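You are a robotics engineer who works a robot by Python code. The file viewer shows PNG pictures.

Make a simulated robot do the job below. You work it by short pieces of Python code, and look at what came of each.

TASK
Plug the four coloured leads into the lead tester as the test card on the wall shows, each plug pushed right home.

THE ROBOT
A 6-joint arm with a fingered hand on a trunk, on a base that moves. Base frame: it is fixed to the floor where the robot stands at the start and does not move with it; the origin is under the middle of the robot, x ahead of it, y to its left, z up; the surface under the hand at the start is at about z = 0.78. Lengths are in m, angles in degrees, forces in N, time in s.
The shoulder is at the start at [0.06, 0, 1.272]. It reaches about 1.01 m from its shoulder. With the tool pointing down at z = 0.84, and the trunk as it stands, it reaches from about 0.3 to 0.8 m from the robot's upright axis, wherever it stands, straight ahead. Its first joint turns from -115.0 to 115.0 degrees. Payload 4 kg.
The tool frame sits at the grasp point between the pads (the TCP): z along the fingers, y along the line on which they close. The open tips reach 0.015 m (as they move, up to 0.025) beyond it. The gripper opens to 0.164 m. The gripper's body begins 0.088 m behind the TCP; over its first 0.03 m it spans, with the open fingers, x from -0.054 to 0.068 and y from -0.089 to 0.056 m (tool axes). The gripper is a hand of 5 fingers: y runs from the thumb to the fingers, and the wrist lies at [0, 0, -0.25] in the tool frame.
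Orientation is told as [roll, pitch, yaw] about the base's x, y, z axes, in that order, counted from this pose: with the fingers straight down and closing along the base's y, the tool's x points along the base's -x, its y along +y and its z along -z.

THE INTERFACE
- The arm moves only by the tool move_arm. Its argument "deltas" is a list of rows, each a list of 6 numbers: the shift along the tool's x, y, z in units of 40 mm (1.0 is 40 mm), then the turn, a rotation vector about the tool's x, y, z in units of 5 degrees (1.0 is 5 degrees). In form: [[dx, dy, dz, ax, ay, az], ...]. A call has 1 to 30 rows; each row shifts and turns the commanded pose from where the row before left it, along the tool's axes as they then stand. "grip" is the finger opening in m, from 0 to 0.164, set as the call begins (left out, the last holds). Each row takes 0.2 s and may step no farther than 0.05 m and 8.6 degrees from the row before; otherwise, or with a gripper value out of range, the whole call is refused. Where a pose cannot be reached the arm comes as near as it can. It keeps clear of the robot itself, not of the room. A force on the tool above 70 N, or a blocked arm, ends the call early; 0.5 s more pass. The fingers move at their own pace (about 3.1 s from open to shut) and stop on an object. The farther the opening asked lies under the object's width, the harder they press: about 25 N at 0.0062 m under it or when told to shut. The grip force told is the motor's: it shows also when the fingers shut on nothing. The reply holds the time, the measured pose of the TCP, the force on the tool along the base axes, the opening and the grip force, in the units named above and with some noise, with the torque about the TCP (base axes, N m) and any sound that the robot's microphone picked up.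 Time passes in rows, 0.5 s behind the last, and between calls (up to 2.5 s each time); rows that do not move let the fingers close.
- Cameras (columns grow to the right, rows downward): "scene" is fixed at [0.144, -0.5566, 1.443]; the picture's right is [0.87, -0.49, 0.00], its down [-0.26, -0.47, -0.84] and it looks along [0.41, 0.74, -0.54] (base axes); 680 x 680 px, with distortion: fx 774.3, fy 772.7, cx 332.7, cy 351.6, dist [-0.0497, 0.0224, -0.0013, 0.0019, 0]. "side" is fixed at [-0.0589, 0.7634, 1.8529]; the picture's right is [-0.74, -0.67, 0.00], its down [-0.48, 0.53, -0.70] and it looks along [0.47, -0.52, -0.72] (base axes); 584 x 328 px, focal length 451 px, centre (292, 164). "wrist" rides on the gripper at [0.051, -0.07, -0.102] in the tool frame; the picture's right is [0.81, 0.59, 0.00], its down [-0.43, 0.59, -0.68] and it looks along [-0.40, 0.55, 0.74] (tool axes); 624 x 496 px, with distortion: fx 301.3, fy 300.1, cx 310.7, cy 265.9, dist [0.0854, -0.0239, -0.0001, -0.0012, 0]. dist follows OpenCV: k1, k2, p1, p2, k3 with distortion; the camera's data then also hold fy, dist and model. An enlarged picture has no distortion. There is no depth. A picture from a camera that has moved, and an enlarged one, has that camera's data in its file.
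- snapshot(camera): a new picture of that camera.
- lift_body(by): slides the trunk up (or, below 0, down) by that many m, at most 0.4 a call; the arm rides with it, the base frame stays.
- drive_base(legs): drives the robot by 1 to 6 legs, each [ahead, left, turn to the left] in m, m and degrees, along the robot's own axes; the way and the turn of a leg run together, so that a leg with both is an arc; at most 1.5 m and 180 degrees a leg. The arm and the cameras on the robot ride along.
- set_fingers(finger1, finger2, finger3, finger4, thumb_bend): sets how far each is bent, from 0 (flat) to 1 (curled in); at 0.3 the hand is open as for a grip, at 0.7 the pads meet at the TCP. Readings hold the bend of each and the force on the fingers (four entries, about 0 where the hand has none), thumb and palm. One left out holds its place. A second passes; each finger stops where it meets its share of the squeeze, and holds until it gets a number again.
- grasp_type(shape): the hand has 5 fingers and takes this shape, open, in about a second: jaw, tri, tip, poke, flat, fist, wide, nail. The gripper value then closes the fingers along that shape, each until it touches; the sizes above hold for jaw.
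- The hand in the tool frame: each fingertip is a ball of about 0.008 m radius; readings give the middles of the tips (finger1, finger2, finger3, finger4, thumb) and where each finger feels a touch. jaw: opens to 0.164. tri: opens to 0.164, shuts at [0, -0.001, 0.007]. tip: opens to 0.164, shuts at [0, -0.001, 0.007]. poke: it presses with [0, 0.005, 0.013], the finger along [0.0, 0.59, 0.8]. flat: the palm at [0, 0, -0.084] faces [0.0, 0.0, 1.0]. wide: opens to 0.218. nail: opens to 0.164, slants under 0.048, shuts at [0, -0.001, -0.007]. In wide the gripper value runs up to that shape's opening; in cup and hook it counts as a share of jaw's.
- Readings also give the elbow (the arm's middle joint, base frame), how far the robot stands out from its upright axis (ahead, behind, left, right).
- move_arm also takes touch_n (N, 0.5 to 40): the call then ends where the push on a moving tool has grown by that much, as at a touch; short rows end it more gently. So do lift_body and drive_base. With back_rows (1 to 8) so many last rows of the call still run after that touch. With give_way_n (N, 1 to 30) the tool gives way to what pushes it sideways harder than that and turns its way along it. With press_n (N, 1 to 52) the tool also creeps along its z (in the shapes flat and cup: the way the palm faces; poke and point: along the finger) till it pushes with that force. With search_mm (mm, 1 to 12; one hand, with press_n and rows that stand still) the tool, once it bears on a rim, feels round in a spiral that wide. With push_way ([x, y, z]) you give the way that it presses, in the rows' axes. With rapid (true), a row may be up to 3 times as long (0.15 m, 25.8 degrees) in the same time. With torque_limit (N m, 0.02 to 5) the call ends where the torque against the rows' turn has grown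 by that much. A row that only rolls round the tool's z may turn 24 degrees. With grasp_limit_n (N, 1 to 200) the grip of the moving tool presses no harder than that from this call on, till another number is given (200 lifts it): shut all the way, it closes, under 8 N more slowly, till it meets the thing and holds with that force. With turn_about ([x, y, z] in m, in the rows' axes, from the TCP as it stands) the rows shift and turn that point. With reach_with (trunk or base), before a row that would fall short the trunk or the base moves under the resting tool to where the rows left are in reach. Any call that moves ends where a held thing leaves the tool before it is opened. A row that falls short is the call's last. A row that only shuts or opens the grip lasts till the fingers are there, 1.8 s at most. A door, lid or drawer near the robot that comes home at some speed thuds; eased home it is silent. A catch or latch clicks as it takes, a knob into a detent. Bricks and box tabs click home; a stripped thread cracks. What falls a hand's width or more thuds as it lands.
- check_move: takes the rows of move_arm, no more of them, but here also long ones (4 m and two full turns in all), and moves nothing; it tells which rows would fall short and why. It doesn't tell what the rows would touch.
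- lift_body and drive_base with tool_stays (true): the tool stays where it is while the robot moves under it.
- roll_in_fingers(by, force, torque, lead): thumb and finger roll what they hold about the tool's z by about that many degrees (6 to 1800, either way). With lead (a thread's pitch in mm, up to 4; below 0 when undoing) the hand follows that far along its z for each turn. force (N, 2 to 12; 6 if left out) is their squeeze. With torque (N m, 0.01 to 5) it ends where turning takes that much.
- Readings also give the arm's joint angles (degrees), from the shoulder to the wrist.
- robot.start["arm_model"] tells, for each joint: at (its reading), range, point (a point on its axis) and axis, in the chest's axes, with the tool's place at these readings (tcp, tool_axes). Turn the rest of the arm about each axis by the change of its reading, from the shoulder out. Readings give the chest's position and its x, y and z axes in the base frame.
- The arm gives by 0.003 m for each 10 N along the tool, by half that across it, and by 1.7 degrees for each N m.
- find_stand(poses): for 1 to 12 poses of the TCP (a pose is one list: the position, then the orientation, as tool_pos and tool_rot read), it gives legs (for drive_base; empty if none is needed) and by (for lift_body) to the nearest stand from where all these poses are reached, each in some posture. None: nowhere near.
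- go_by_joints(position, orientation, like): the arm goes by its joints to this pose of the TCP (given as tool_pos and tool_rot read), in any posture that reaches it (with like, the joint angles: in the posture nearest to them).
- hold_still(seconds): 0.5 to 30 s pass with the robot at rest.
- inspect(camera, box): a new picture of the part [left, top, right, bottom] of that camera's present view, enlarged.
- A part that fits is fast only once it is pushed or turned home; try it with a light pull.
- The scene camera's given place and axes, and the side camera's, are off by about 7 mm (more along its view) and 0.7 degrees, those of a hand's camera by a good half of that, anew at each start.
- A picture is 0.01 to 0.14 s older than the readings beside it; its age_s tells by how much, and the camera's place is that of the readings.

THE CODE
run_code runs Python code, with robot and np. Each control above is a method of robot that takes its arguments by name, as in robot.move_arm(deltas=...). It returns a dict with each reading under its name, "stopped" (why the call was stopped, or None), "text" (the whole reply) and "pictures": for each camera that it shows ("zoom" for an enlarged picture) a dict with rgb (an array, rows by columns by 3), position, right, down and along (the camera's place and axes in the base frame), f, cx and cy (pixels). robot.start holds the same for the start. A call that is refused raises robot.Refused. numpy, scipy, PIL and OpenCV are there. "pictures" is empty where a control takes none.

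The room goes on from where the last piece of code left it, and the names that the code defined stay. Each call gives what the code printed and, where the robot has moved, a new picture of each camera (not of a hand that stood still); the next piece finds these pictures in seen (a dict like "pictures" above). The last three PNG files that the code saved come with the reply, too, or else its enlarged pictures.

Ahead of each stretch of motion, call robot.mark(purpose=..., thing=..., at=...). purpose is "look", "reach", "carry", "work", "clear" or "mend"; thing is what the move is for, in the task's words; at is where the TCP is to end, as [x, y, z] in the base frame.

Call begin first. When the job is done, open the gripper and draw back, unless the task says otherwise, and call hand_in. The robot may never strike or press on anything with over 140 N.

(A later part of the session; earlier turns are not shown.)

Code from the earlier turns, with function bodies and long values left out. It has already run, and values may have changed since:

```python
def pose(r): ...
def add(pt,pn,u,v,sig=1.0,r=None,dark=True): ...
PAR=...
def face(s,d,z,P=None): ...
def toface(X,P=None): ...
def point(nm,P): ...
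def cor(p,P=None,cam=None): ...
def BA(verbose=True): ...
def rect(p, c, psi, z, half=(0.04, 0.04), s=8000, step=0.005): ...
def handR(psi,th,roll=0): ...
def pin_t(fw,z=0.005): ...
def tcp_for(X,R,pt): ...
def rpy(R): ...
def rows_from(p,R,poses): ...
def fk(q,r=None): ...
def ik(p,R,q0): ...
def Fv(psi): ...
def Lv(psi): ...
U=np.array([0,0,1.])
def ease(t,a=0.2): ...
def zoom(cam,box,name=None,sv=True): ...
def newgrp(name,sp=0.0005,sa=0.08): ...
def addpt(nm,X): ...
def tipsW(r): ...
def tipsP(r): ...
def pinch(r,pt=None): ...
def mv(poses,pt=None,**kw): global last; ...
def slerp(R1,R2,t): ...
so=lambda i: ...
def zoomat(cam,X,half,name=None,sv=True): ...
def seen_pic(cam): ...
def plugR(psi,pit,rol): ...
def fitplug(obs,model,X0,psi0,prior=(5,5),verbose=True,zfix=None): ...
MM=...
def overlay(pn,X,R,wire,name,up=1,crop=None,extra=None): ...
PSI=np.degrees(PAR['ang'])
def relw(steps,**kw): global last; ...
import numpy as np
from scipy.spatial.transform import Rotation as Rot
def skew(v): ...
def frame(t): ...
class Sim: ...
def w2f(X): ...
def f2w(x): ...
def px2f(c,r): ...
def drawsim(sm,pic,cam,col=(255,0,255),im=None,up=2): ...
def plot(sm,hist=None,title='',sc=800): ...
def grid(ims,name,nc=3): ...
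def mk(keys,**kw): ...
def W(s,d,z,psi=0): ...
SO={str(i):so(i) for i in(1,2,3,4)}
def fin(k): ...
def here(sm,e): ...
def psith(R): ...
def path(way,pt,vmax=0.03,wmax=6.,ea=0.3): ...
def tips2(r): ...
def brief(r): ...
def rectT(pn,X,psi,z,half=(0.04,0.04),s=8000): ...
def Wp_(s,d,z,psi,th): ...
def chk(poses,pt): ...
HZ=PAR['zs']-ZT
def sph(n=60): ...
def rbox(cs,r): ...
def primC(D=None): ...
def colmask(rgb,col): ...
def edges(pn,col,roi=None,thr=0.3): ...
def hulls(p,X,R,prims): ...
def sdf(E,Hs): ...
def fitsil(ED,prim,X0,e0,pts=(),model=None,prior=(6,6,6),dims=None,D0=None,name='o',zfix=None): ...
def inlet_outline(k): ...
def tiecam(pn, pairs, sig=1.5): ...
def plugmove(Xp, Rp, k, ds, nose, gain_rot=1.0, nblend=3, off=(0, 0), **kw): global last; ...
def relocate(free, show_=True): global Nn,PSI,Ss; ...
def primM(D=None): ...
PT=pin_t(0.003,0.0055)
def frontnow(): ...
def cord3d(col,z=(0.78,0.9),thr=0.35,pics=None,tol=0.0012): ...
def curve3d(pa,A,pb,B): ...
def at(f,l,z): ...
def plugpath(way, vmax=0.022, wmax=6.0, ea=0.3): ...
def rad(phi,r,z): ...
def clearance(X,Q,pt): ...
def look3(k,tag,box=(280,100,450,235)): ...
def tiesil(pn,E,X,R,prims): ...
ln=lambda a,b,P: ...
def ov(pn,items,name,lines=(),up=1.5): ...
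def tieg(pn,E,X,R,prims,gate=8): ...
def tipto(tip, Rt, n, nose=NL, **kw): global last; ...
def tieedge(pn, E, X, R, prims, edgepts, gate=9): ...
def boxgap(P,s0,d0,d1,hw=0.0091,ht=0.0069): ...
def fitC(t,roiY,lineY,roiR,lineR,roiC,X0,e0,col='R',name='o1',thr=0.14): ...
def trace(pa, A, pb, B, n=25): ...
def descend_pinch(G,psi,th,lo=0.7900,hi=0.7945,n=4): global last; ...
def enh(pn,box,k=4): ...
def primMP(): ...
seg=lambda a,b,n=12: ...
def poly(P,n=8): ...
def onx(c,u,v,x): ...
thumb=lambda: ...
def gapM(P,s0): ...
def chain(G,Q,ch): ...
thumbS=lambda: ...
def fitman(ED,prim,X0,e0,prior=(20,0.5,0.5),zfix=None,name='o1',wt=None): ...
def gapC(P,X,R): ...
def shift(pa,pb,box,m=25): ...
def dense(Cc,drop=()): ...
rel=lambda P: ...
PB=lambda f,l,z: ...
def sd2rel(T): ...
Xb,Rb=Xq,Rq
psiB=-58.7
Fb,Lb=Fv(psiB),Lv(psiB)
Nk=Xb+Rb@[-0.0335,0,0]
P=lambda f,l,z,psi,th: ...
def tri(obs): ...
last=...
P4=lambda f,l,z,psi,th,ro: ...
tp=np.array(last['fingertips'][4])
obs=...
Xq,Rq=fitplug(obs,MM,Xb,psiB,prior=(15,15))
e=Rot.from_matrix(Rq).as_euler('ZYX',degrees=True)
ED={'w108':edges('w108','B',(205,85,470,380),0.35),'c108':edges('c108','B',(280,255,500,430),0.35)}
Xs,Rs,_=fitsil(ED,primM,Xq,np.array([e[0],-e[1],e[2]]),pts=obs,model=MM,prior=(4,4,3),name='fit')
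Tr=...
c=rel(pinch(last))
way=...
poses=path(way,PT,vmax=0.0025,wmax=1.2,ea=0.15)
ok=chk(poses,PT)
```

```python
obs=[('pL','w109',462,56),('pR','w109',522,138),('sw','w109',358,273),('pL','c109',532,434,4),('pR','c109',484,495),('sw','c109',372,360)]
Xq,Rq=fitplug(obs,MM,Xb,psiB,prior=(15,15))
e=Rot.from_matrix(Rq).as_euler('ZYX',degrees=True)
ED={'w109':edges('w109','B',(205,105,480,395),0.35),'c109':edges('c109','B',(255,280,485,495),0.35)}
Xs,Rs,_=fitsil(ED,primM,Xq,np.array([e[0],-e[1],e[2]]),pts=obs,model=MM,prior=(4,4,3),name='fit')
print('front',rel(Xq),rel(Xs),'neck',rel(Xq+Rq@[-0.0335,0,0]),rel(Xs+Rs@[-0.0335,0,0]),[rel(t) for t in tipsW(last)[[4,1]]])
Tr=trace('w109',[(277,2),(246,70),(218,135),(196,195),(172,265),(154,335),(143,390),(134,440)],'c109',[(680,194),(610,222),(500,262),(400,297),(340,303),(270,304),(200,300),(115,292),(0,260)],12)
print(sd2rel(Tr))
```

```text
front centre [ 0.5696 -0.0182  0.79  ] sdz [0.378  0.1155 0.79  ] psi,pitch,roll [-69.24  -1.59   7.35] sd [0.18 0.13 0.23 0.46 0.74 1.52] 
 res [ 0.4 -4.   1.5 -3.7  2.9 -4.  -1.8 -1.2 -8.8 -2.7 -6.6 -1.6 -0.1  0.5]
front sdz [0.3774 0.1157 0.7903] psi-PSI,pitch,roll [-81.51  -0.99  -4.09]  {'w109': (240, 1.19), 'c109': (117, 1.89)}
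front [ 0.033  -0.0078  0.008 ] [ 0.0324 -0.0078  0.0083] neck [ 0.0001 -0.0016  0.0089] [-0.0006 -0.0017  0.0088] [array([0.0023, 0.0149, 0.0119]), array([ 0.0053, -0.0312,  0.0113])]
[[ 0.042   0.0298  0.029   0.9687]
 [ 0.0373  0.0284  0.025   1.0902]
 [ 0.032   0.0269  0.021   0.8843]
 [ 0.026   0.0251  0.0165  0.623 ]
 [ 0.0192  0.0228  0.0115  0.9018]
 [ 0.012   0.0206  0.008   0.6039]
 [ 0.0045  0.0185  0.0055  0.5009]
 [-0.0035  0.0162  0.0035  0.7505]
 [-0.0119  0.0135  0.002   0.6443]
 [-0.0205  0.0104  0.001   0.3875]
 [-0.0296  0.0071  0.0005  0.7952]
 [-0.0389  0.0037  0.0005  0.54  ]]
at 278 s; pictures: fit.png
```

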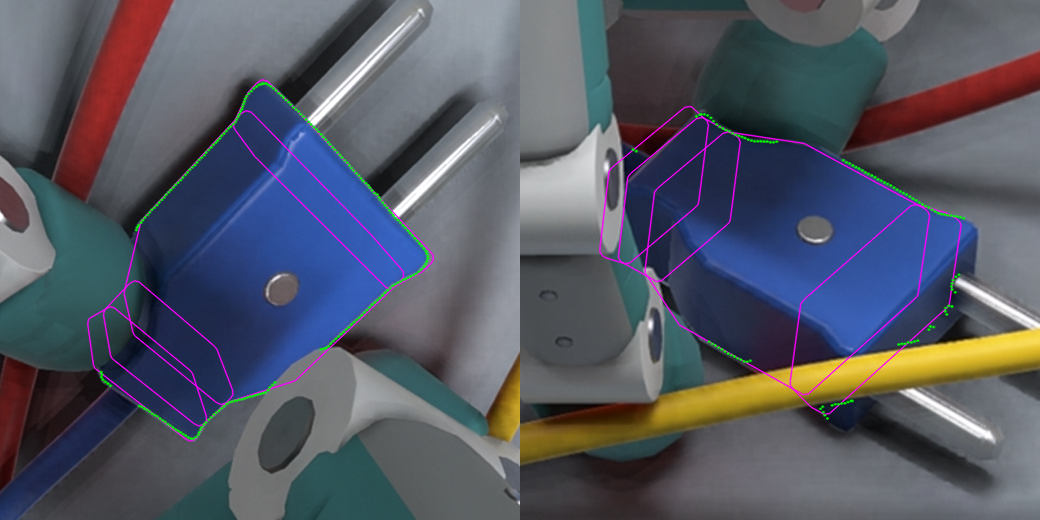

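```python
for th in (9,12,15):
    for yaw in (0,6):
        print('th',th,'hand yaw rel',yaw); clearance(face(SO['2']-0.004,0.0335,HZ),handR(PSI+yaw,th),PT)
X=pinch(last)
for psi,th in ((-59.9,12.5),(-62.5,11),(-64,10),(-66,8.5)): print(psi,th,ik(tcp_for(X,handR(psi,th,-3.5),PT),handR(psi,th,-3.5),np.array(last['joint angles'])).round(1))
print(robot.start['arm_model'] if False else '', last['joint angles'])
```

```text
th 9 hand yaw rel 0
   f1pip      s 0.091 d 0.011 z -0.674  gap to tester -0.001
   f1base     s 0.091 d 0.007 z -0.624  gap to tester -0.006
   thpip      s 0.048 d 0.031 z -0.675  gap to tester 0.019
   thpip_open s 0.038 d 0.028 z -0.673  gap to tester 0.016
   thbase     s 0.048 d 0.038 z -0.629  gap to tester 0.025
   f2pip      s 0.144 d 0.028 z -0.673  gap to tester 0.016
   cam        s 0.037 d -0.018 z -0.604  gap to tester -0.018
   f3dip      s 0.117 d 0.077 z -0.702  gap to tester 0.067
   f3pip      s 0.132 d 0.101 z -0.683  gap to tester 0.089
   f4dip      s 0.065 d 0.077 z -0.702  gap to tester 0.067
   f4pip      s 0.050 d 0.101 z -0.683  gap to tester 0.089
   thpip_wide s 0.028 d 0.025 z -0.670  gap to tester 0.013
th 9 hand yaw rel 6
   f1pip      s 0.089 d 0.011 z -0.674  gap to tester -0.001
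   f1base     s 0.088 d 0.007 z -0.624  gap to tester -0.006
   thpip      s 0.048 d 0.035 z -0.675  gap to tester 0.023
   thpip_open s 0.038 d 0.033 z -0.673  gap to tester 0.021
   thbase     s 0.049 d 0.042 z -0.629  gap to tester 0.029
   f2pip      s 0.144 d 0.022 z -0.673  gap to tester 0.010
   cam        s 0.032 d -0.012 z -0.604  gap to tester -0.018
   f3dip      s 0.122 d 0.074 z -0.702  gap to tester 0.064
   f3pip      s 0.139 d 0.096 z -0.683  gap to tester 0.084
   f4dip      s 0.070 d 0.079 z -0.702  gap to tester 0.070
   f4pip      s 0.057 d 0.105 z -0.683  gap to tester 0.093
   thpip_wide s 0.028 d 0.032 z -0.670  gap to tester 0.020
th 12 hand yaw rel 0
   f1pip      s 0.091 d 0.014 z -0.673  gap to tester 0.002
   f1base     s 0.091 d 0.013 z -0.623  gap to tester -0.000
   thpip      s 0.048 d 0.034 z -0.674  gap to tester 0.022
   thpip_open s 0.038 d 0.030 z -0.673  gap to tester 0.018
   thbase     s 0.048 d 0.043 z -0.629  gap to tester 0.030
   f2pip      s 0.144 d 0.030 z -0.673  gap to tester 0.018
   cam        s 0.037 d -0.012 z -0.601  gap to tester -0.018
   f3dip      s 0.117 d 0.078 z -0.704  gap to tester 0.069
   f3pip      s 0.132 d 0.103 z -0.686  gap to tester 0.091
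   f4dip      s 0.065 d 0.078 z -0.704  gap to tester 0.069
   f4pip      s 0.050 d 0.103 z -0.686  gap to tester 0.091
   thpip_wide s 0.028 d 0.028 z -0.669  gap to tester 0.016
th 12 hand yaw rel 6
   f1pip      s 0.089 d 0.014 z -0.673  gap to tester 0.002
   f1base     s 0.089 d 0.013 z -0.623  gap to tester -0.000
   thpip      s 0.049 d 0.038 z -0.674  gap to tester 0.026
   thpip_open s 0.038 d 0.036 z -0.673  gap to tester 0.024
   thbase     s 0.050 d 0.048 z -0.629  gap to tester 0.035
   f2pip      s 0.144 d 0.025 z -0.673  gap to tester 0.013
   cam        s 0.033 d -0.006 z -0.601  gap to tester -0.018
   f3dip      s 0.122 d 0.075 z -0.704  gap to tester 0.066
   f3pip      s 0.139 d 0.098 z -0.686  gap to tester 0.086
   f4dip      s 0.070 d 0.081 z -0.704  gap to tester 0.071
   f4pip      s 0.058 d 0.107 z -0.686  gap to tester 0.095
   thpip_wide s 0.028 d 0.035 z -0.669  gap to tester 0.023
th 15 hand yaw rel 0
   f1pip      s 0.091 d 0.016 z -0.672  gap to tester 0.004
   f1base     s 0.091 d 0.018 z -0.622  gap to tester 0.005
   thpip      s 0.048 d 0.036 z -0.675  gap to tester 0.024
   thpip_open s 0.038 d 0.033 z -0.673  gap to tester 0.021
   thbase     s 0.048 d 0.048 z -0.630  gap to tester 0.035
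   f2pip      s 0.144 d 0.033 z -0.673  gap to tester 0.021
   cam        s 0.037 d -0.005 z -0.599  gap to tester -0.018
   f3dip      s 0.117 d 0.079 z -0.707  gap to tester 0.070
   f3pip      s 0.132 d 0.105 z -0.690  gap to tester 0.093
   f4dip      s 0.065 d 0.079 z -0.707  gap to tester 0.070
   f4pip      s 0.050 d 0.105 z -0.690  gap to tester 0.093
   thpip_wide s 0.028 d 0.031 z -0.669  gap to tester 0.019
th 15 hand yaw rel 6
   f1pip      s 0.089 d 0.017 z -0.672  gap to tester 0.005
   f1base     s 0.090 d 0.018 z -0.622  gap to tester 0.005
   thpip      s 0.049 d 0.041 z -0.675  gap to tester 0.029
   thpip_open s 0.038 d 0.039 z -0.673  gap to tester 0.027
   thbase     s 0.050 d 0.053 z -0.630  gap to tester 0.040
   f2pip      s 0.144 d 0.028 z -0.673  gap to tester 0.016
   cam        s 0.034 d 0.001 z -0.599  gap to tester -0.017
   f3dip      s 0.122 d 0.076 z -0.707  gap to tester 0.067
   f3pip      s 0.140 d 0.101 z -0.690  gap to tester 0.089
   f4dip      s 0.070 d 0.082 z -0.707  gap to tester 0.072
   f4pip      s 0.058 d 0.109 z -0.690  gap to tester 0.097
   thpip_wide s 0.029 d 0.038 z -0.669  gap to tester 0.026
-59.9 12.5 [  8.6  31.4   0.   94.3 -15.7  50.  168.4]
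-62.5 11 [  9.   32.2  -0.   92.8 -14.   51.9 169.3]
-64 10 [  9.3  32.7  -0.   91.9 -12.8  53.1 169.7]
-66 8.5 [  9.8  33.4  -0.   90.6 -11.1  54.6 170.1]
 [8.8, 31.2, 0.0, 94.6, -15.7, 50.0, 168.2]
at 278 s; pictures: none, as the robot has not moved
```

```python
tp=np.array(last['fingertips'][4]); X0=pinch(last,tp); a=psith(pose(last)[1])
poses=[(X0+t*(-0.001*Fb),handR(a[0]+t*(-62.2-a[0]),a[1]+t*(11-a[1]),a[2])) for t in (0.3,0.7,1)]
ok=chk(poses,tp)
if ok:
    r=mv(poses,tp); brief(r); print(rel(pinch(last)),[rel(t) for t in tipsW(last)[[4,1]]])
    last=robot.set_fingers(finger2=0.675); brief(last); print([rel(t) for t in tipsW(last)[[4,1]]])
zoomat('wrist',Nk+0.015*Fb,120,'w110'); zoomat('scene',Nk+0.01*Fb+0.005*U,57,'c110')
```

```text
every row is in reach | joints min [  9.  32.  -0.  93. -15.  51. 169.] max [  9.  32.   0.  94. -14.  52. 169.]
stopped None | pinch [0.5736 0.0211 0.7938] want [0.5726 0.0207 0.7939] | psi,th,roll [-61.88  11.21  -3.72] | F [-0.9, 0.6, 2.6] None ff [0.0, 0.1, 0.1, 0.1, 0.2, 0.0] t 278.6
    ["joints allow a turn about the tool's z of: [0.0, -340.0]"]
stopped None | sdz [0.3441 0.122  0.7905] | psi,th,roll [-61.88  11.21  -3.72] | F [-0.9, 0.6, 2.6] None M [-0.03, -0.03, 0.04] ff [0.0, 0.1, 0.1, 0.1, 0.2, 0.0] bend [1.0, 0.6, 0.75, 0.75, 0.62] t 278.6
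    thumb,f2 [ 0.0072 -0.0206  0.0038  0.0086  0.0271  0.0058] z [0.7916 0.793 ]
[-0.0011 -0.0029  0.0085] [array([0.0038, 0.0175, 0.0096]), array([ 0.0029, -0.0301,  0.011 ])]
stopped None | sdz [0.3441 0.1221 0.7906] | psi,th,roll [-61.78  11.21  -3.72] | F [-0.7, -0.5, 2.1] [-1.0, -0.45, 1.92] M [0.03, -0.03, 0.02] ff [0.0, 0.0, 0.0, 0.1, 0.2, 0.0] bend [1.0, 0.66, 0.75, 0.75, 0.62] t 279.5
    thumb,f2 [ 0.0069 -0.0211  0.0037  0.0054  0.0149  0.0068] z [0.7917 0.7907]
[array([0.0034, 0.018 , 0.0097]), array([ 0.0006, -0.018 ,  0.0087])]
at 280 s; pictures: scene, wrist, side, w110.png, c110.png
```

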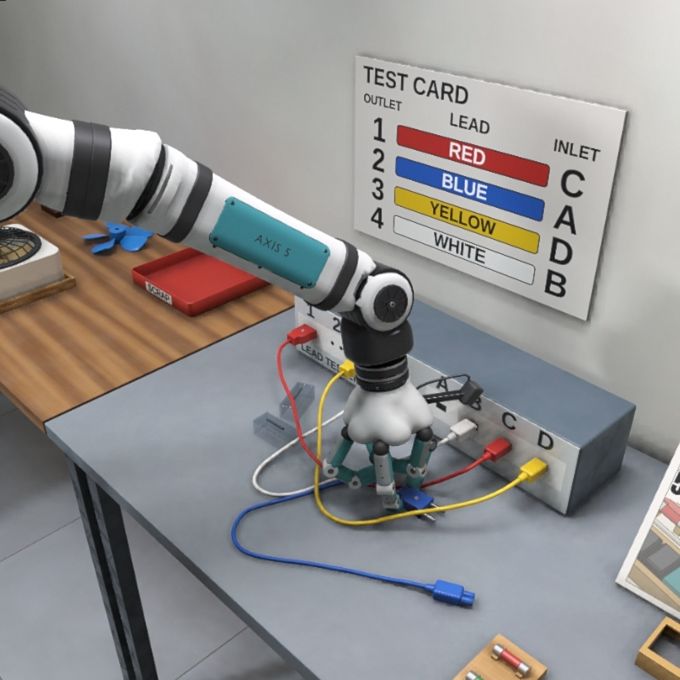

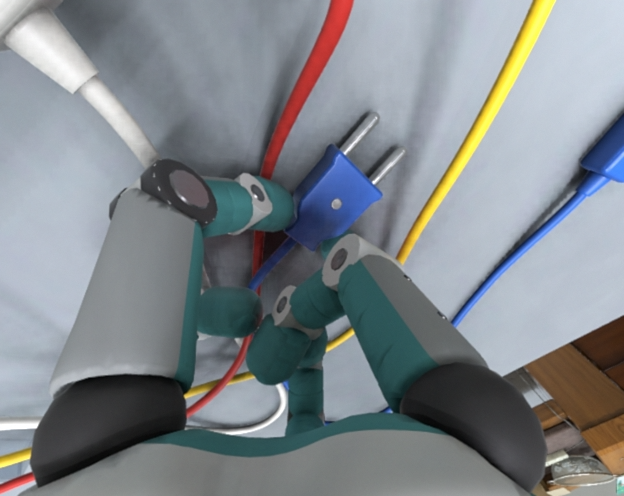

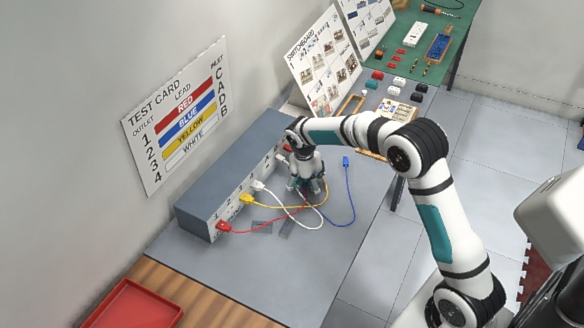

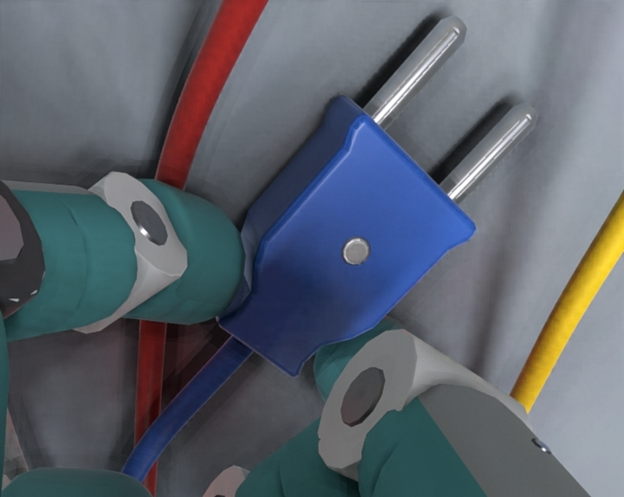

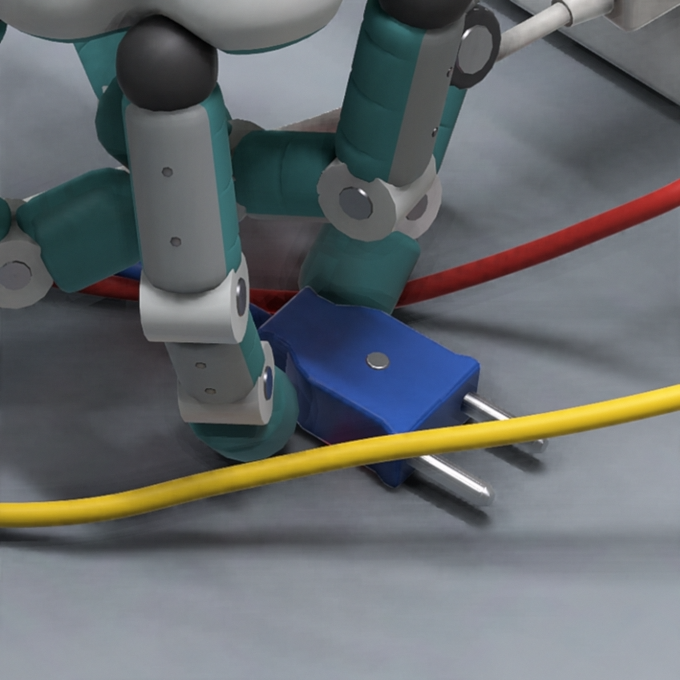

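```python
last=robot.set_fingers(finger2=0.8,thumb_bend=0.8); brief(last); print([rel(t) for t in tipsW(last)[[4,1]]])
zoomat('wrist',Nk+0.015*Fb-0.004*Lb,120,'w111'); zoomat('scene',Nk+0.01*Fb+0.005*U-0.004*Lb,57,'c111')
```

```text
stopped None | sdz [0.3441 0.1207 0.7935] | psi,th,roll [-61.83  11.39  -3.47] | F [2.0, 0.0, 6.8] [1.25, 0.02, 5.28] M [0.04, -0.17, 0.0] ff [0.1, 10.9, 0.0, 0.0, 15.3, 0.1] bend [1.0, 0.69, 0.75, 0.75, 0.7] t 280.5
    ['touch: [-, [0.0034, 0.0058, 0.0084], -, -, [-0.0008, -0.0129, 0.0107]]']
    thumb,f2 [ 0.0051 -0.0152  0.0077  0.0002  0.0136  0.0064] z [0.7909 0.7929]
[array([0.0026, 0.0131, 0.0089]), array([-0.0041, -0.0152,  0.0109])]
at 281 s; pictures: scene, wrist, side, w111.png, c111.png
```

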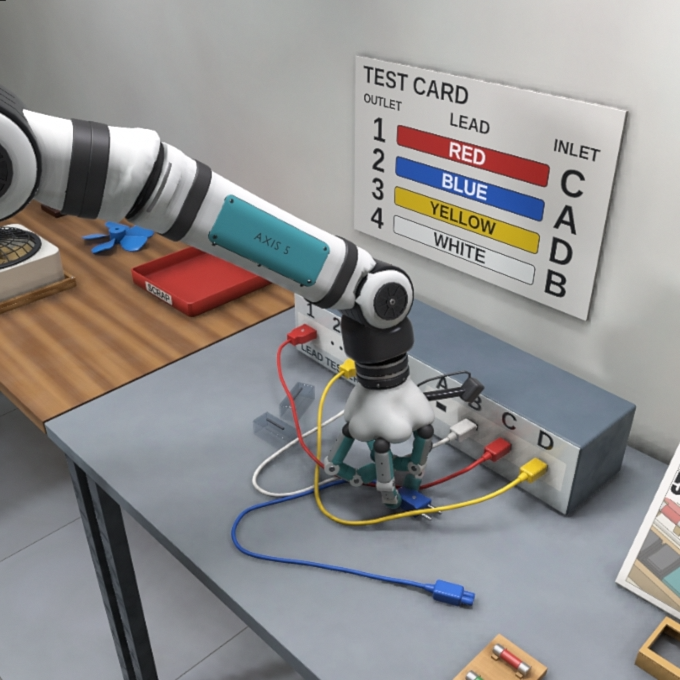

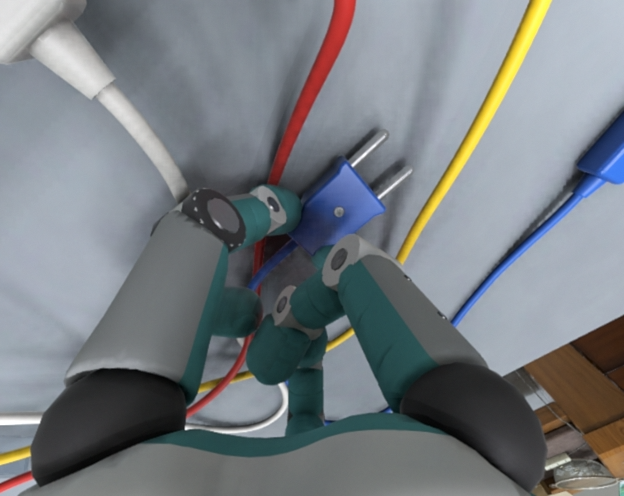

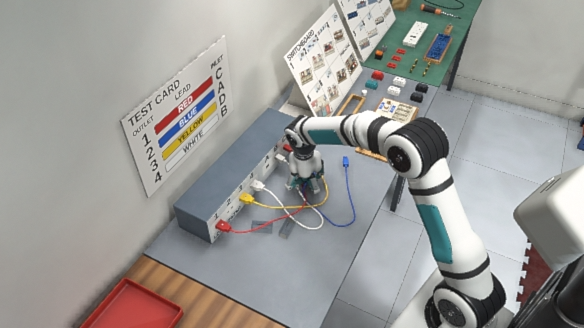

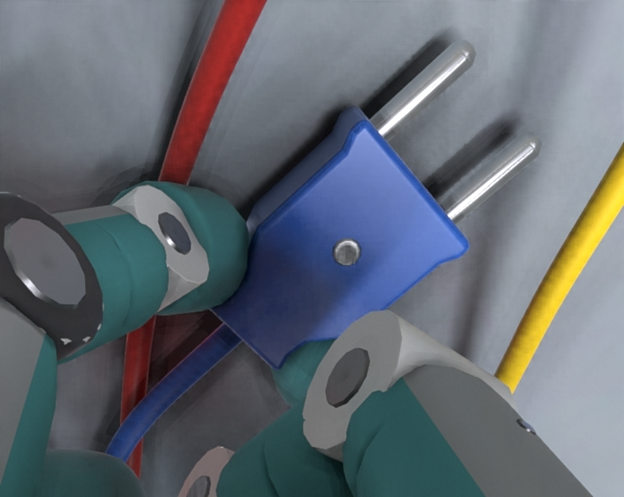

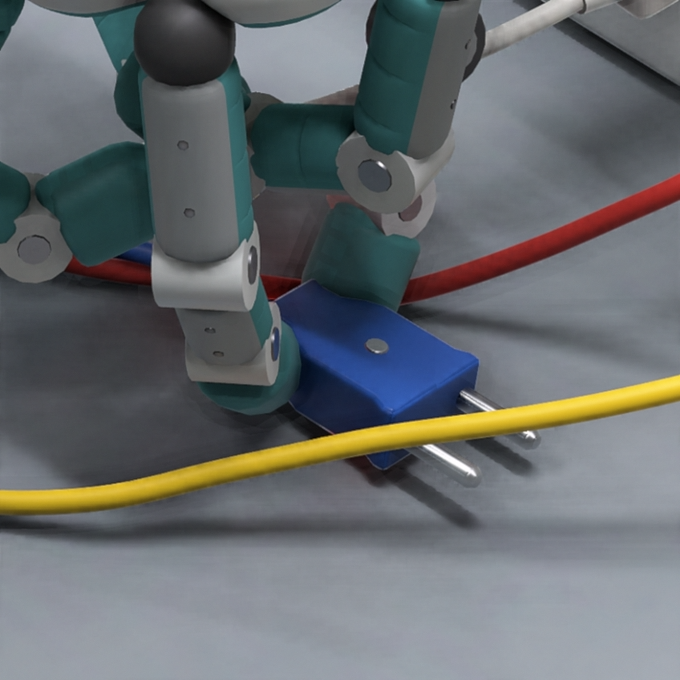

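```python
obs=[('pL','w111',461,53),('pR','w111',528,146),('sw','w111',346,252),('pL','c111',531,438),('pR','c111',473,475),('sw','c111',377,345)]
Xq,Rq=fitplug(obs,MM,Xb,psiB,prior=(15,15))
e=Rot.from_matrix(Rq).as_euler('ZYX',degrees=True)
ED={'w111':edges('w111','B',(205,95,480,380),0.35),'c111':edges('c111','B',(270,270,490,480),0.35)}
Xs,Rs,_=fitsil(ED,primM,Xq,np.array([e[0],-e[1],e[2]]),pts=obs,model=MM,prior=(4,4,3),name='fit')
print('tips in plug frame',[((t-Xs)@Rs).round(4) for t in tipsW(last)[[4,1]]],[((t-Xq)@Rq).round(4) for t in tipsW(last)[[4,1]]])
p,R=pose(last); print('contacts',[((p+R@np.array(c)-Xs)@Rs).round(4) for c in ([0.0034,0.0058,0.0084],[-0.0008,-0.0129,0.0107])])
for k in ('RD','YD','WD'):
    print(k); print(np.array(globals()[k]).round(3))
```

```text
0.155  0.814]
 [ 0.523  0.156  0.815]
 [ 0.523  0.157  0.815]
 [ 0.524  0.159  0.816]
 [ 0.525  0.16   0.816]
 [ 0.526  0.161  0.817]
 [ 0.526  0.162  0.817]
 [ 0.527  0.163  0.817]
 [ 0.528  0.164  0.818]
 [ 0.529  0.166  0.818]
 [ 0.529  0.167  0.819]
 [ 0.53   0.168  0.819]
 [ 0.531  0.169  0.82 ]
 [ 0.532  0.17   0.82 ]
 [ 0.532  0.171  0.82 ]
 [ 0.533  0.173  0.821]
 [ 0.534  0.174  0.821]
 [ 0.535  0.175  0.822]
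 [ 0.536  0.176  0.822]
 [ 0.536  0.177  0.822]
 [ 0.537  0.178  0.823]
 [ 0.538  0.179  0.823]
 [ 0.539  0.181  0.824]
 [ 0.54   0.182  0.824]
 [ 0.541  0.183  0.824]
 [ 0.542  0.184  0.825]
 [ 0.542  0.185  0.825]
 [ 0.543  0.186  0.826]
 [ 0.544  0.187  0.826]
 [ 0.545  0.188  0.826]
 [ 0.546  0.189  0.827]
 [ 0.547  0.19   0.827]
 [ 0.548  0.191  0.827]
 [ 0.549  0.192  0.828]
 [ 0.55   0.193  0.828]
 [ 0.551  0.194  0.828]
 [ 0.552  0.195  0.829]
 [ 0.553  0.196  0.829]
 [ 0.554  0.197  0.829]
 [ 0.555  0.198  0.83 ]
 [ 0.556  0.199  0.83 ]
 [ 0.557  0.2    0.83 ]
 [ 0.558  0.201  0.831]
 [ 0.559  0.202  0.831]
 [ 0.561  0.203  0.831]
 [ 0.562  0.204  0.831]
 [ 0.563  0.204  0.832]
 [ 0.564  0.205  0.832]
 [ 0.565  0.206  0.832]
 [ 0.566  0.207  0.832]
 [ 0.568  0.208  0.833]
 [ 0.569  0.208  0.833]
 [ 0.57   0.209  0.833]
 [ 0.571  0.21   0.833]
 [ 0.573  0.21   0.834]
 [ 0.574  0.211  0.834]
 [ 0.575  0.212  0.834]
 [ 0.576  0.212  0.834]
 [ 0.578  0.213  0.835]
 [ 0.579  0.213  0.835]
 [ 0.58   0.214  0.835]
 [ 0.582  0.214  0.835]
 [ 0.583  0.215  0.836]
 [ 0.585  0.215  0.836]
 [ 0.586  0.216  0.836]
 [ 0.587  0.216  0.836]
 [ 0.589  0.216  0.837]
 [ 0.59   0.217  0.837]
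 [ 0.592  0.217  0.837]
 [ 0.593  0.217  0.837]
 [ 0.595  0.218  0.837]]
WD
[[0.57  0.041 0.82 ]
 [0.569 0.042 0.82 ]
 [0.568 0.043 0.819]
 [0.567 0.043 0.819]
 [0.566 0.044 0.818]
 [0.565 0.045 0.818]
 [0.564 0.045 0.817]
 [0.563 0.046 0.817]
 [0.562 0.047 0.816]
 [0.561 0.047 0.816]
 [0.559 0.048 0.815]
 [0.558 0.049 0.815]
 [0.557 0.05  0.814]
 [0.556 0.05  0.814]
 [0.555 0.051 0.813]
 [0.554 0.052 0.813]
 [0.553 0.052 0.812]
 [0.552 0.053 0.812]
 [0.551 0.054 0.812]
 [0.55  0.054 0.811]
 [0.549 0.055 0.811]
 [0.548 0.056 0.81 ]
 [0.547 0.056 0.81 ]
 [0.545 0.057 0.809]
 [0.544 0.058 0.809]
 [0.543 0.058 0.809]
 [0.542 0.059 0.808]
 [0.541 0.06  0.808]
 [0.54  0.06  0.807]
 [0.539 0.061 0.807]
 [0.538 0.061 0.806]
 [0.536 0.062 0.806]
 [0.535 0.063 0.806]
 [0.534 0.063 0.805]
 [0.533 0.064 0.805]
 [0.532 0.065 0.804]
 [0.531 0.065 0.804]
 [0.529 0.066 0.804]
 [0.528 0.066 0.803]
 [0.527 0.067 0.803]
 [0.526 0.067 0.802]
 [0.525 0.068 0.802]
 [0.524 0.069 0.802]
 [0.522 0.069 0.801]
 [0.521 0.07  0.801]
 [0.52  0.07  0.801]
 [0.519 0.071 0.8  ]
 [0.518 0.071 0.8  ]
 [0.516 0.072 0.799]
 [0.515 0.072 0.799]
 [0.514 0.073 0.799]
 [0.513 0.073 0.798]
 [0.512 0.074 0.798]
 [0.51  0.074 0.798]
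 [0.509 0.075 0.797]
 [0.508 0.075 0.797]
 [0.507 0.076 0.797]
 [0.505 0.076 0.796]
 [0.504 0.076 0.796]
 [0.503 0.077 0.796]
 [0.502 0.077 0.795]
 [0.5   0.078 0.795]
 [0.499 0.078 0.795]
 [0.498 0.078 0.795]
 [0.497 0.079 0.794]
 [0.495 0.079 0.794]
 [0.494 0.079 0.794]
 [0.493 0.08  0.793]
 [0.492 0.08  0.793]
 [0.49  0.08  0.793]
 [0.489 0.081 0.793]
 [0.488 0.081 0.792]
 [0.486 0.081 0.792]
 [0.485 0.081 0.792]
 [0.484 0.082 0.791]
 [0.483 0.082 0.791]
 [0.481 0.082 0.791]
 [0.48  0.082 0.791]
 [0.479 0.082 0.79 ]
 [0.477 0.083 0.79 ]
 [0.476 0.083 0.79 ]
 [0.475 0.083 0.79 ]
 [0.473 0.083 0.789]
 [0.472 0.083 0.789]
 [0.471 0.084 0.789]
 [0.47  0.084 0.789]
 [0.468 0.084 0.789]
 [0.467 0.084 0.788]
 [0.466 0.084 0.788]
 [0.464 0.085 0.788]
 [0.463 0.085 0.788]
 [0.462 0.085 0.788]
 [0.46  0.085 0.787]
 [0.459 0.086 0.787]
 [0.458 0.086 0.787]
 [0.456 0.086 0.787]
 [0.455 0.087 0.786]
 [0.454 0.087 0.786]
 [0.452 0.087 0.786]
 [0.451 0.088 0.786]
 [0.45  0.088 0.786]
 [0.448 0.088 0.786]
 [0.447 0.089 0.785]
 [0.446 0.089 0.785]
 [0.444 0.09  0.785]
 [0.443 0.09  0.785]
 [0.442 0.091 0.785]
 [0.441 0.091 0.785]
 [0.439 0.092 0.784]
 [0.438 0.092 0.784]
 [0.437 0.093 0.784]
 [0.436 0.094 0.784]
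 [0.434 0.094 0.784]
 [0.433 0.095 0.784]
 [0.432 0.096 0.784]
 [0.431 0.096 0.784]
 [0.43  0.097 0.784]
 [0.429 0.098 0.784]
 [0.428 0.099 0.784]
 [0.427 0.099 0.784]
 [0.426 0.1   0.784]
 [0.425 0.101 0.784]
 [0.424 0.102 0.784]
 [0.423 0.103 0.784]
 [0.422 0.104 0.784]
 [0.421 0.105 0.784]
 [0.42  0.106 0.785]
 [0.42  0.107 0.785]
 [0.419 0.108 0.785]
 [0.418 0.11  0.785]
 [0.418 0.111 0.786]
 [0.417 0.112 0.786]
 [0.417 0.113 0.786]
 [0.416 0.115 0.787]
 [0.416 0.116 0.787]
 [0.415 0.117 0.787]
 [0.415 0.118 0.788]
 [0.415 0.12  0.788]
 [0.415 0.121 0.788]
 [0.415 0.122 0.789]
 [0.415 0.124 0.789]
 [0.415 0.125 0.789]
 [0.415 0.126 0.789]
 [0.415 0.127 0.79 ]
 [0.415 0.128 0.79 ]
 [0.416 0.13  0.79 ]
 [0.416 0.131 0.79 ]
 [0.417 0.132 0.79 ]
 [0.417 0.133 0.79 ]
 [0.418 0.134 0.79 ]
 [0.419 0.136 0.79 ]
 [0.419 0.137 0.79 ]
 [0.42  0.138 0.79 ]
 [0.421 0.139 0.79 ]
 [0.422 0.14  0.79 ]
 [0.423 0.141 0.79 ]
 [0.424 0.142 0.79 ]
 [0.425 0.143 0.79 ]
 [0.426 0.144 0.79 ]
 [0.427 0.145 0.79 ]
 [0.428 0.146 0.79 ]
 [0.429 0.147 0.79 ]
 [0.431 0.148 0.79 ]
 [0.432 0.148 0.79 ]
 [0.433 0.149 0.79 ]
 [0.434 0.15  0.79 ]
 [0.436 0.151 0.79 ]
 [0.437 0.152 0.79 ]
 [0.438 0.152 0.79 ]
 [0.44  0.153 0.79 ]
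 [0.441 0.154 0.79 ]
 [0.442 0.154 0.79 ]
 [0.444 0.155 0.79 ]
 [0.445 0.156 0.79 ]
 [0.447 0.156 0.79 ]
 [0.448 0.157 0.79 ]
 [0.449 0.157 0.791]
 [0.451 0.158 0.791]
 [0.452 0.158 0.791]
 [0.454 0.158 0.791]
 [0.455 0.159 0.791]
 [0.456 0.159 0.791]
 [0.458 0.159 0.792]
 [0.459 0.16  0.792]
 [0.46  0.16  0.792]
 [0.462 0.16  0.792]
 [0.463 0.16  0.793]
 [0.464 0.161 0.793]
 [0.466 0.161 0.793]
 [0.467 0.161 0.793]
 [0.468 0.161 0.794]
 [0.47  0.161 0.794]
 [0.471 0.161 0.794]
 [0.472 0.161 0.795]
 [0.473 0.161 0.795]
 [0.475 0.161 0.795]
 [0.476 0.161 0.796]
 [0.477 0.161 0.796]
 [0.479 0.161 0.797]
 [0.48  0.161 0.797]
 [0.481 0.161 0.797]
 [0.483 0.161 0.798]
 [0.484 0.161 0.798]
 [0.485 0.161 0.799]
 [0.486 0.161 0.799]
 [0.488 0.161 0.799]
 [0.489 0.161 0.8  ]
 [0.49  0.161 0.8  ]
 [0.492 0.161 0.8  ]
 [0.493 0.161 0.801]
 [0.494 0.16  0.801]
 [0.495 0.16  0.802]
 [0.497 0.16  0.802]
 [0.498 0.16  0.802]
 [0.499 0.16  0.803]
 [0.501 0.16  0.803]
 [0.502 0.16  0.804]
 [0.503 0.16  0.804]
 [0.504 0.159 0.804]
 [0.506 0.159 0.805]
 [0.507 0.159 0.805]
 [0.508 0.159 0.806]
 [0.51  0.159 0.806]
 [0.511 0.159 0.806]
 [0.512 0.158 0.807]
 [0.513 0.158 0.807]
 [0.515 0.158 0.808]
 [0.516 0.158 0.808]
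 [0.517 0.158 0.808]
 [0.518 0.158 0.809]
 [0.52  0.157 0.809]
 [0.521 0.157 0.81 ]
 [0.522 0.157 0.81 ]
 [0.524 0.157 0.811]
 [0.525 0.157 0.811]
 [0.526 0.156 0.812]
 [0.527 0.156 0.812]
 [0.529 0.156 0.813]
 [0.53  0.156 0.813]
 [0.531 0.156 0.814]
 [0.532 0.155 0.814]
 [0.533 0.155 0.815]
 [0.535 0.155 0.815]
 [0.536 0.155 0.816]
 [0.537 0.155 0.816]
 [0.538 0.155 0.817]
 [0.54  0.154 0.817]
 [0.541 0.154 0.818]
 [0.542 0.154 0.818]
 [0.543 0.154 0.819]
 [0.545 0.154 0.819]
 [0.546 0.154 0.82 ]
 [0.547 0.153 0.82 ]
 [0.548 0.153 0.821]
 [0.549 0.153 0.821]
 [0.551 0.153 0.822]
 [0.552 0.153 0.823]
 [0.553 0.153 0.823]
 [0.554 0.153 0.824]
 [0.556 0.153 0.824]
 [0.557 0.153 0.825]
 [0.558 0.153 0.825]
 [0.559 0.153 0.826]
 [0.561 0.153 0.826]
 [0.562 0.153 0.827]
 [0.563 0.153 0.827]
 [0.564 0.153 0.828]
 [0.566 0.153 0.828]
 [0.567 0.153 0.828]
 [0.568 0.153 0.829]
 [0.57  0.153 0.829]
 [0.571 0.153 0.83 ]
 [0.572 0.153 0.83 ]
 [0.573 0.153 0.831]
 [0.575 0.154 0.831]
 [0.576 0.154 0.831]
 [0.577 0.154 0.832]
 [0.579 0.154 0.832]
 [0.58  0.154 0.832]
 [0.581 0.155 0.833]
 [0.583 0.155 0.833]
 [0.584 0.155 0.833]
 [0.585 0.155 0.834]
 [0.587 0.156 0.834]
 [0.588 0.156 0.834]
 [0.589 0.156 0.834]
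 [0.59  0.156 0.835]
 [0.592 0.157 0.835]
 [0.593 0.157 0.835]
 [0.594 0.157 0.835]
 [0.596 0.157 0.835]
 [0.597 0.158 0.836]
 [0.598 0.158 0.836]
 [0.6   0.158 0.836]
 [0.601 0.158 0.836]
 [0.602 0.159 0.836]
 [0.604 0.159 0.836]
 [0.605 0.159 0.836]
 [0.606 0.159 0.836]
 [0.608 0.16  0.836]]
at 281 s; pictures: fit.png
```

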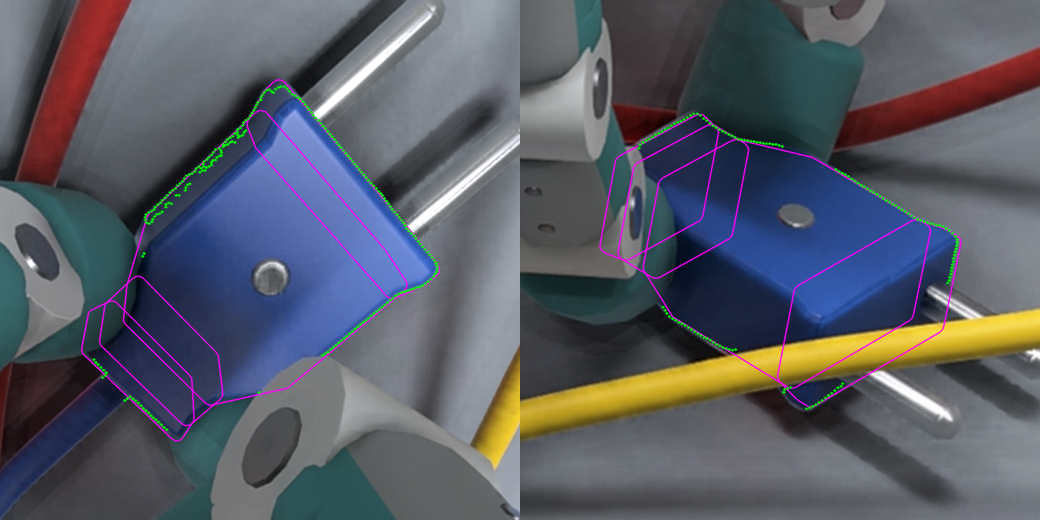

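```python
e=Rot.from_matrix(Rs).as_euler('ZYX',degrees=True); print('plug',toface(Xs),e[0],-e[1],e[2]); e=Rot.from_matrix(Rq).as_euler('ZYX',degrees=True); print('pts',toface(Xq),e[0],-e[1],e[2])
print('tips in plug frame',[((t-Xs)@Rs).round(4) for t in tipsW(last)[[4,1]]])
p,R=pose(last); print('contacts',[((p+R@np.array(c)-Xs)@Rs).round(4) for c in ([0.0034,0.0058,0.0084],[-0.0008,-0.0129,0.0107])])
zoom('scene',[200,290,520,610],'c112'); zoom('side',[195,130,375,231],'s112')
```

```text
plug [0.3798 0.1185 0.7914] -73.24759078882701 1.1715765661632502 -12.091667758820616
pts [0.3795 0.1186 0.7911] -73.83727265860253 1.2100030851000154 -9.2443357128564
tips in plug frame [array([-0.0363,  0.0153,  0.0035]), array([-0.0355, -0.0137, -0.0007])]
contacts [array([-0.0354, -0.0062, -0.0013]), array([-0.037 ,  0.013 , -0.0002])]
at 281 s; pictures: c112.png, s112.png
```

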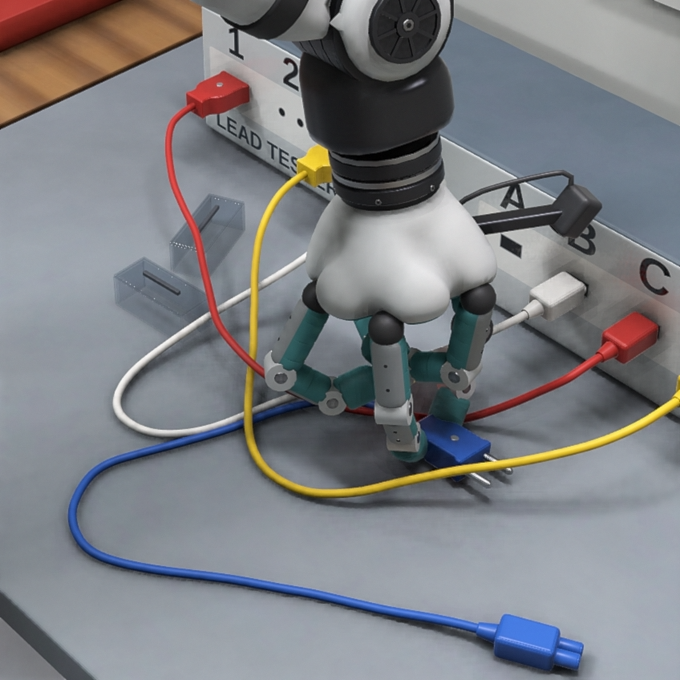

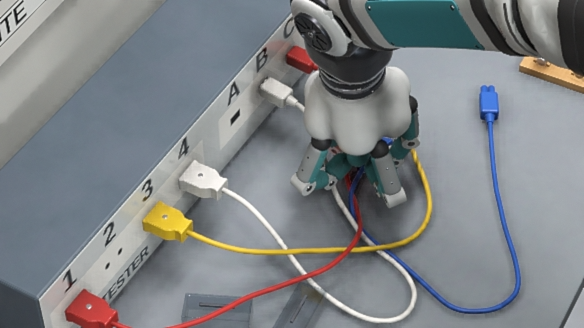

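```python
p,R=pose(last); Rm=slerp(Rs,Rq,0.5); PF=R.T@((Xs+Xq)/2-p); PFR=R.T@Rm; print(PF)
poses=plugpath([(0.3775,0.1150,0.018,-82,1,-10.5),(0.374,0.110,0.036,-75,1,-10),(0.360,0.100,0.075,-66,1,-9)],vmax=0.012,wmax=4); print(len(poses))
if chk(poses,PF):
    robot.mark(purpose='carry',thing="blue lead's mains plug to outlet 2",at=[float(v) for v in tcp_for(face(SO['2'],0.03,PAR['zs']),plugR(PSI,1,0)@PFR.T,PF)])
    r=mv(poses,PF); brief(r)
p,R=pose(last); Xf=p+R@PF
zoomat('wrist',Xf-0.015*(R@PFR)[:,0],120,'w113'); zoomat('scene',Xf-0.02*(R@PFR)[:,0],57,'c113'); zoom('side',[195,130,375,231],'s113')
```

```text
[ 0.0371 -0.0043  0.015 ]
10
every row is in reach | joints min [  8.  24.  -0.  93. -14.  51. 146.] max [  9.  32.   0.  95. -10.  53. 168.]
stopped None | pinch [0.5782 0.0023 0.8512] want [0.5809 0.0027 0.857 ] | psi,th,roll [-42.26  10.7   -2.01] | F [-1.0, 1.0, 0.7] None ff [0.0, 10.8, 0.0, 0.0, 10.7, 0.0] t 282.9
    ['touch: [-, [0.004, 0.0071, 0.0065], -, -, [0.0005, -0.0103, 0.0083]]', "joints allow a turn about the tool's z of: [20.0, -310.0]"]
stopped None | sdz [0.3271 0.1168 0.8541] | psi,th,roll [-42.26  10.7   -2.01] | F [-1.0, 1.0, 0.7] None M [0.0, 0.02, -0.02] ff [0.0, 10.8, 0.0, 0.0, 10.7, 0.0] bend [1.0, 0.68, 0.75, 0.75, 0.7] t 282.9
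    ['touch: [-, [0.004, 0.0071, 0.0065], -, -, [0.0005, -0.0103, 0.0083]]']
    thumb,f2 [ 0.0051 -0.0152  0.0077  0.0002  0.0136  0.0064] z [0.8518 0.8531]
at 283 s; pictures: scene, wrist, side, w113.png, c113.png, s113.png
```

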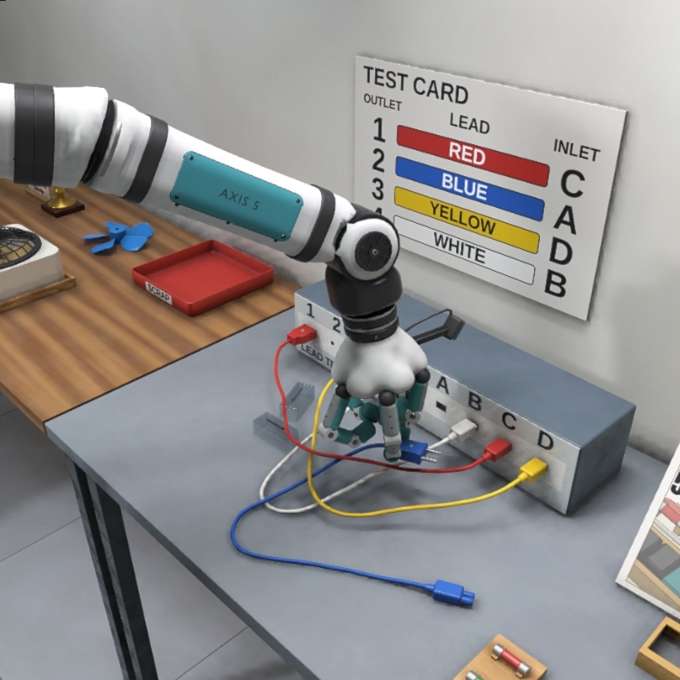

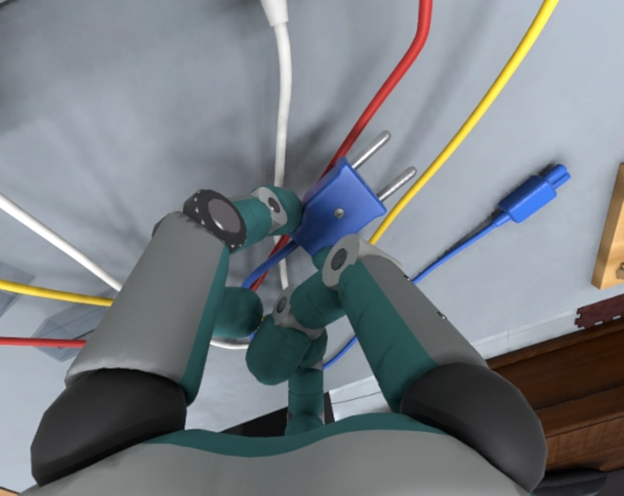

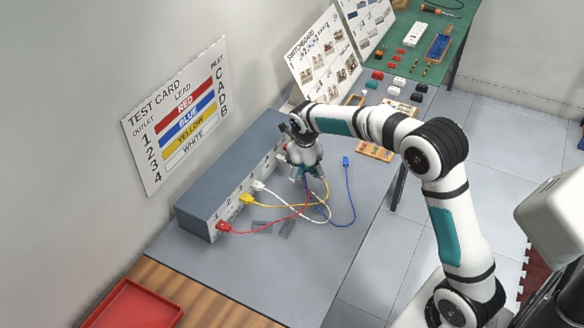

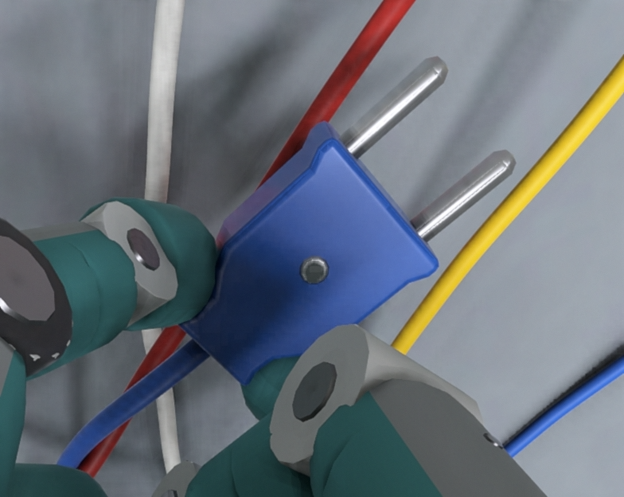

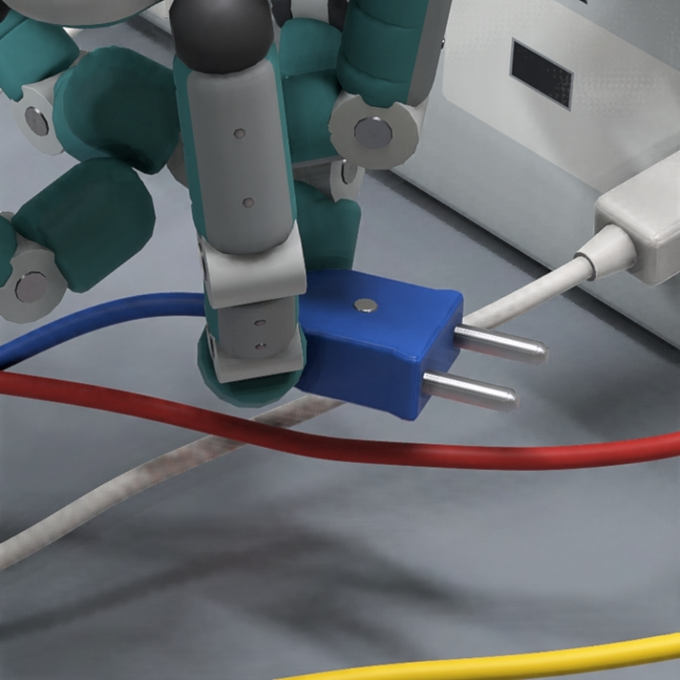

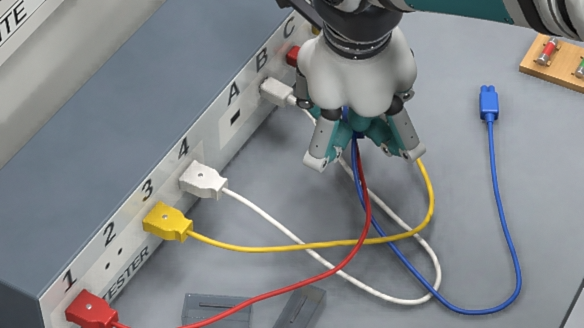

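```python
p,R=pose(last); Xf=p+R@PF
obs=[('pL','w113',434,69),('pR','w113',502,162),('sw','w113',314,269),('pL','c113',540,352),('pR','c113',510,400),('sw','c113',365,304)]
Xq,Rq=fitplug(obs,MM,Xf,PSI-66,prior=(15,15))
e=Rot.from_matrix(Rq).as_euler('ZYX',degrees=True)
ED={'w113':edges('w113','B',(180,115,450,390),0.35),'c113':edges('c113','B',(295,260,475,430),0.35)}
Xs,Rs,_=fitsil(ED,primM,Xq,np.array([e[0],-e[1],e[2]]),pts=obs,model=MM,prior=(4,4,3),name='fit')
print('by readings',toface(Xf),'tips in plug frame',[((t-Xs)@Rs).round(4) for t in tipsW(last)[[4,1]]])
Rm=slerp(Rs,Rq,0.5); PF=R.T@((Xs+Xq)/2-p); PFR=R.T@Rm
Qh=plugR(PSI,1,0)@PFR.T; print('hand at insertion',psith(Qh)-np.array([PSI,0,0])); clearance(face(SO['2'],0.0,PAR['zs']),Qh,PF)
poses=plugpath([(0.305,0.080,0.108,-44,1,-6),(0.205,0.066,0.118,-17,1,-3),(0.125,0.055,0.098,-3,1,0),(SO['2']+0.001,0.042,0.060,0,1,0)],vmax=0.02,wmax=5); print(len(poses)); chk(poses,PF)
```

```text
front centre [0.5783 0.0031 0.8536] sdz [0.3591 0.1025 0.8536] psi,pitch,roll [-53.96   2.83  -7.18] sd [0.14 0.13 0.19 0.46 0.65 1.24] 
 res [ 1.1 -2.2  1.6 -1.5  0.4 -0.5 -3.1 -0.3 -3.1 -0.1 -1.  -0.3  0.2 -0.5]
front sdz [0.3587 0.1028 0.8535] psi-PSI,pitch,roll [-66.11   1.96  -9.77]  {'w113': (181, 1.35), 'c113': (151, 1.46)}
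by readings [0.3599 0.1028 0.8512] tips in plug frame [array([-0.0351,  0.0152,  0.002 ]), array([-0.0344, -0.0138, -0.0016])]
hand at insertion [11.8147 11.0544  6.5693]
   f1pip      s 0.097 d 0.013 z 0.109  gap to tester 0.002
   f1base     s 0.103 d 0.010 z 0.159  gap to tester 0.041
   thpip      s 0.060 d 0.041 z 0.113  gap to tester 0.030
   thpip_open s 0.049 d 0.040 z 0.116  gap to tester 0.030
   thbase     s 0.067 d 0.049 z 0.158  gap to tester 0.059
   f2pip      s 0.153 d 0.019 z 0.104  gap to tester 0.007
   cam        s 0.047 d -0.003 z 0.186  gap to tester 0.062
   f3dip      s 0.133 d 0.072 z 0.076  gap to tester 0.063
   f3pip      s 0.155 d 0.093 z 0.093  gap to tester 0.081
   f4dip      s 0.082 d 0.083 z 0.082  gap to tester 0.073
   f4pip      s 0.075 d 0.110 z 0.103  gap to tester 0.098
   thpip_wide s 0.040 d 0.040 z 0.121  gap to tester 0.031
24
every row is in reach | joints min [-7. 17. -0. 95. -9. 50. 84.] max [  9.  24.   0.  99.  12.  55. 146.]
at 283 s; pictures: scene, wrist, side, fit.png
```

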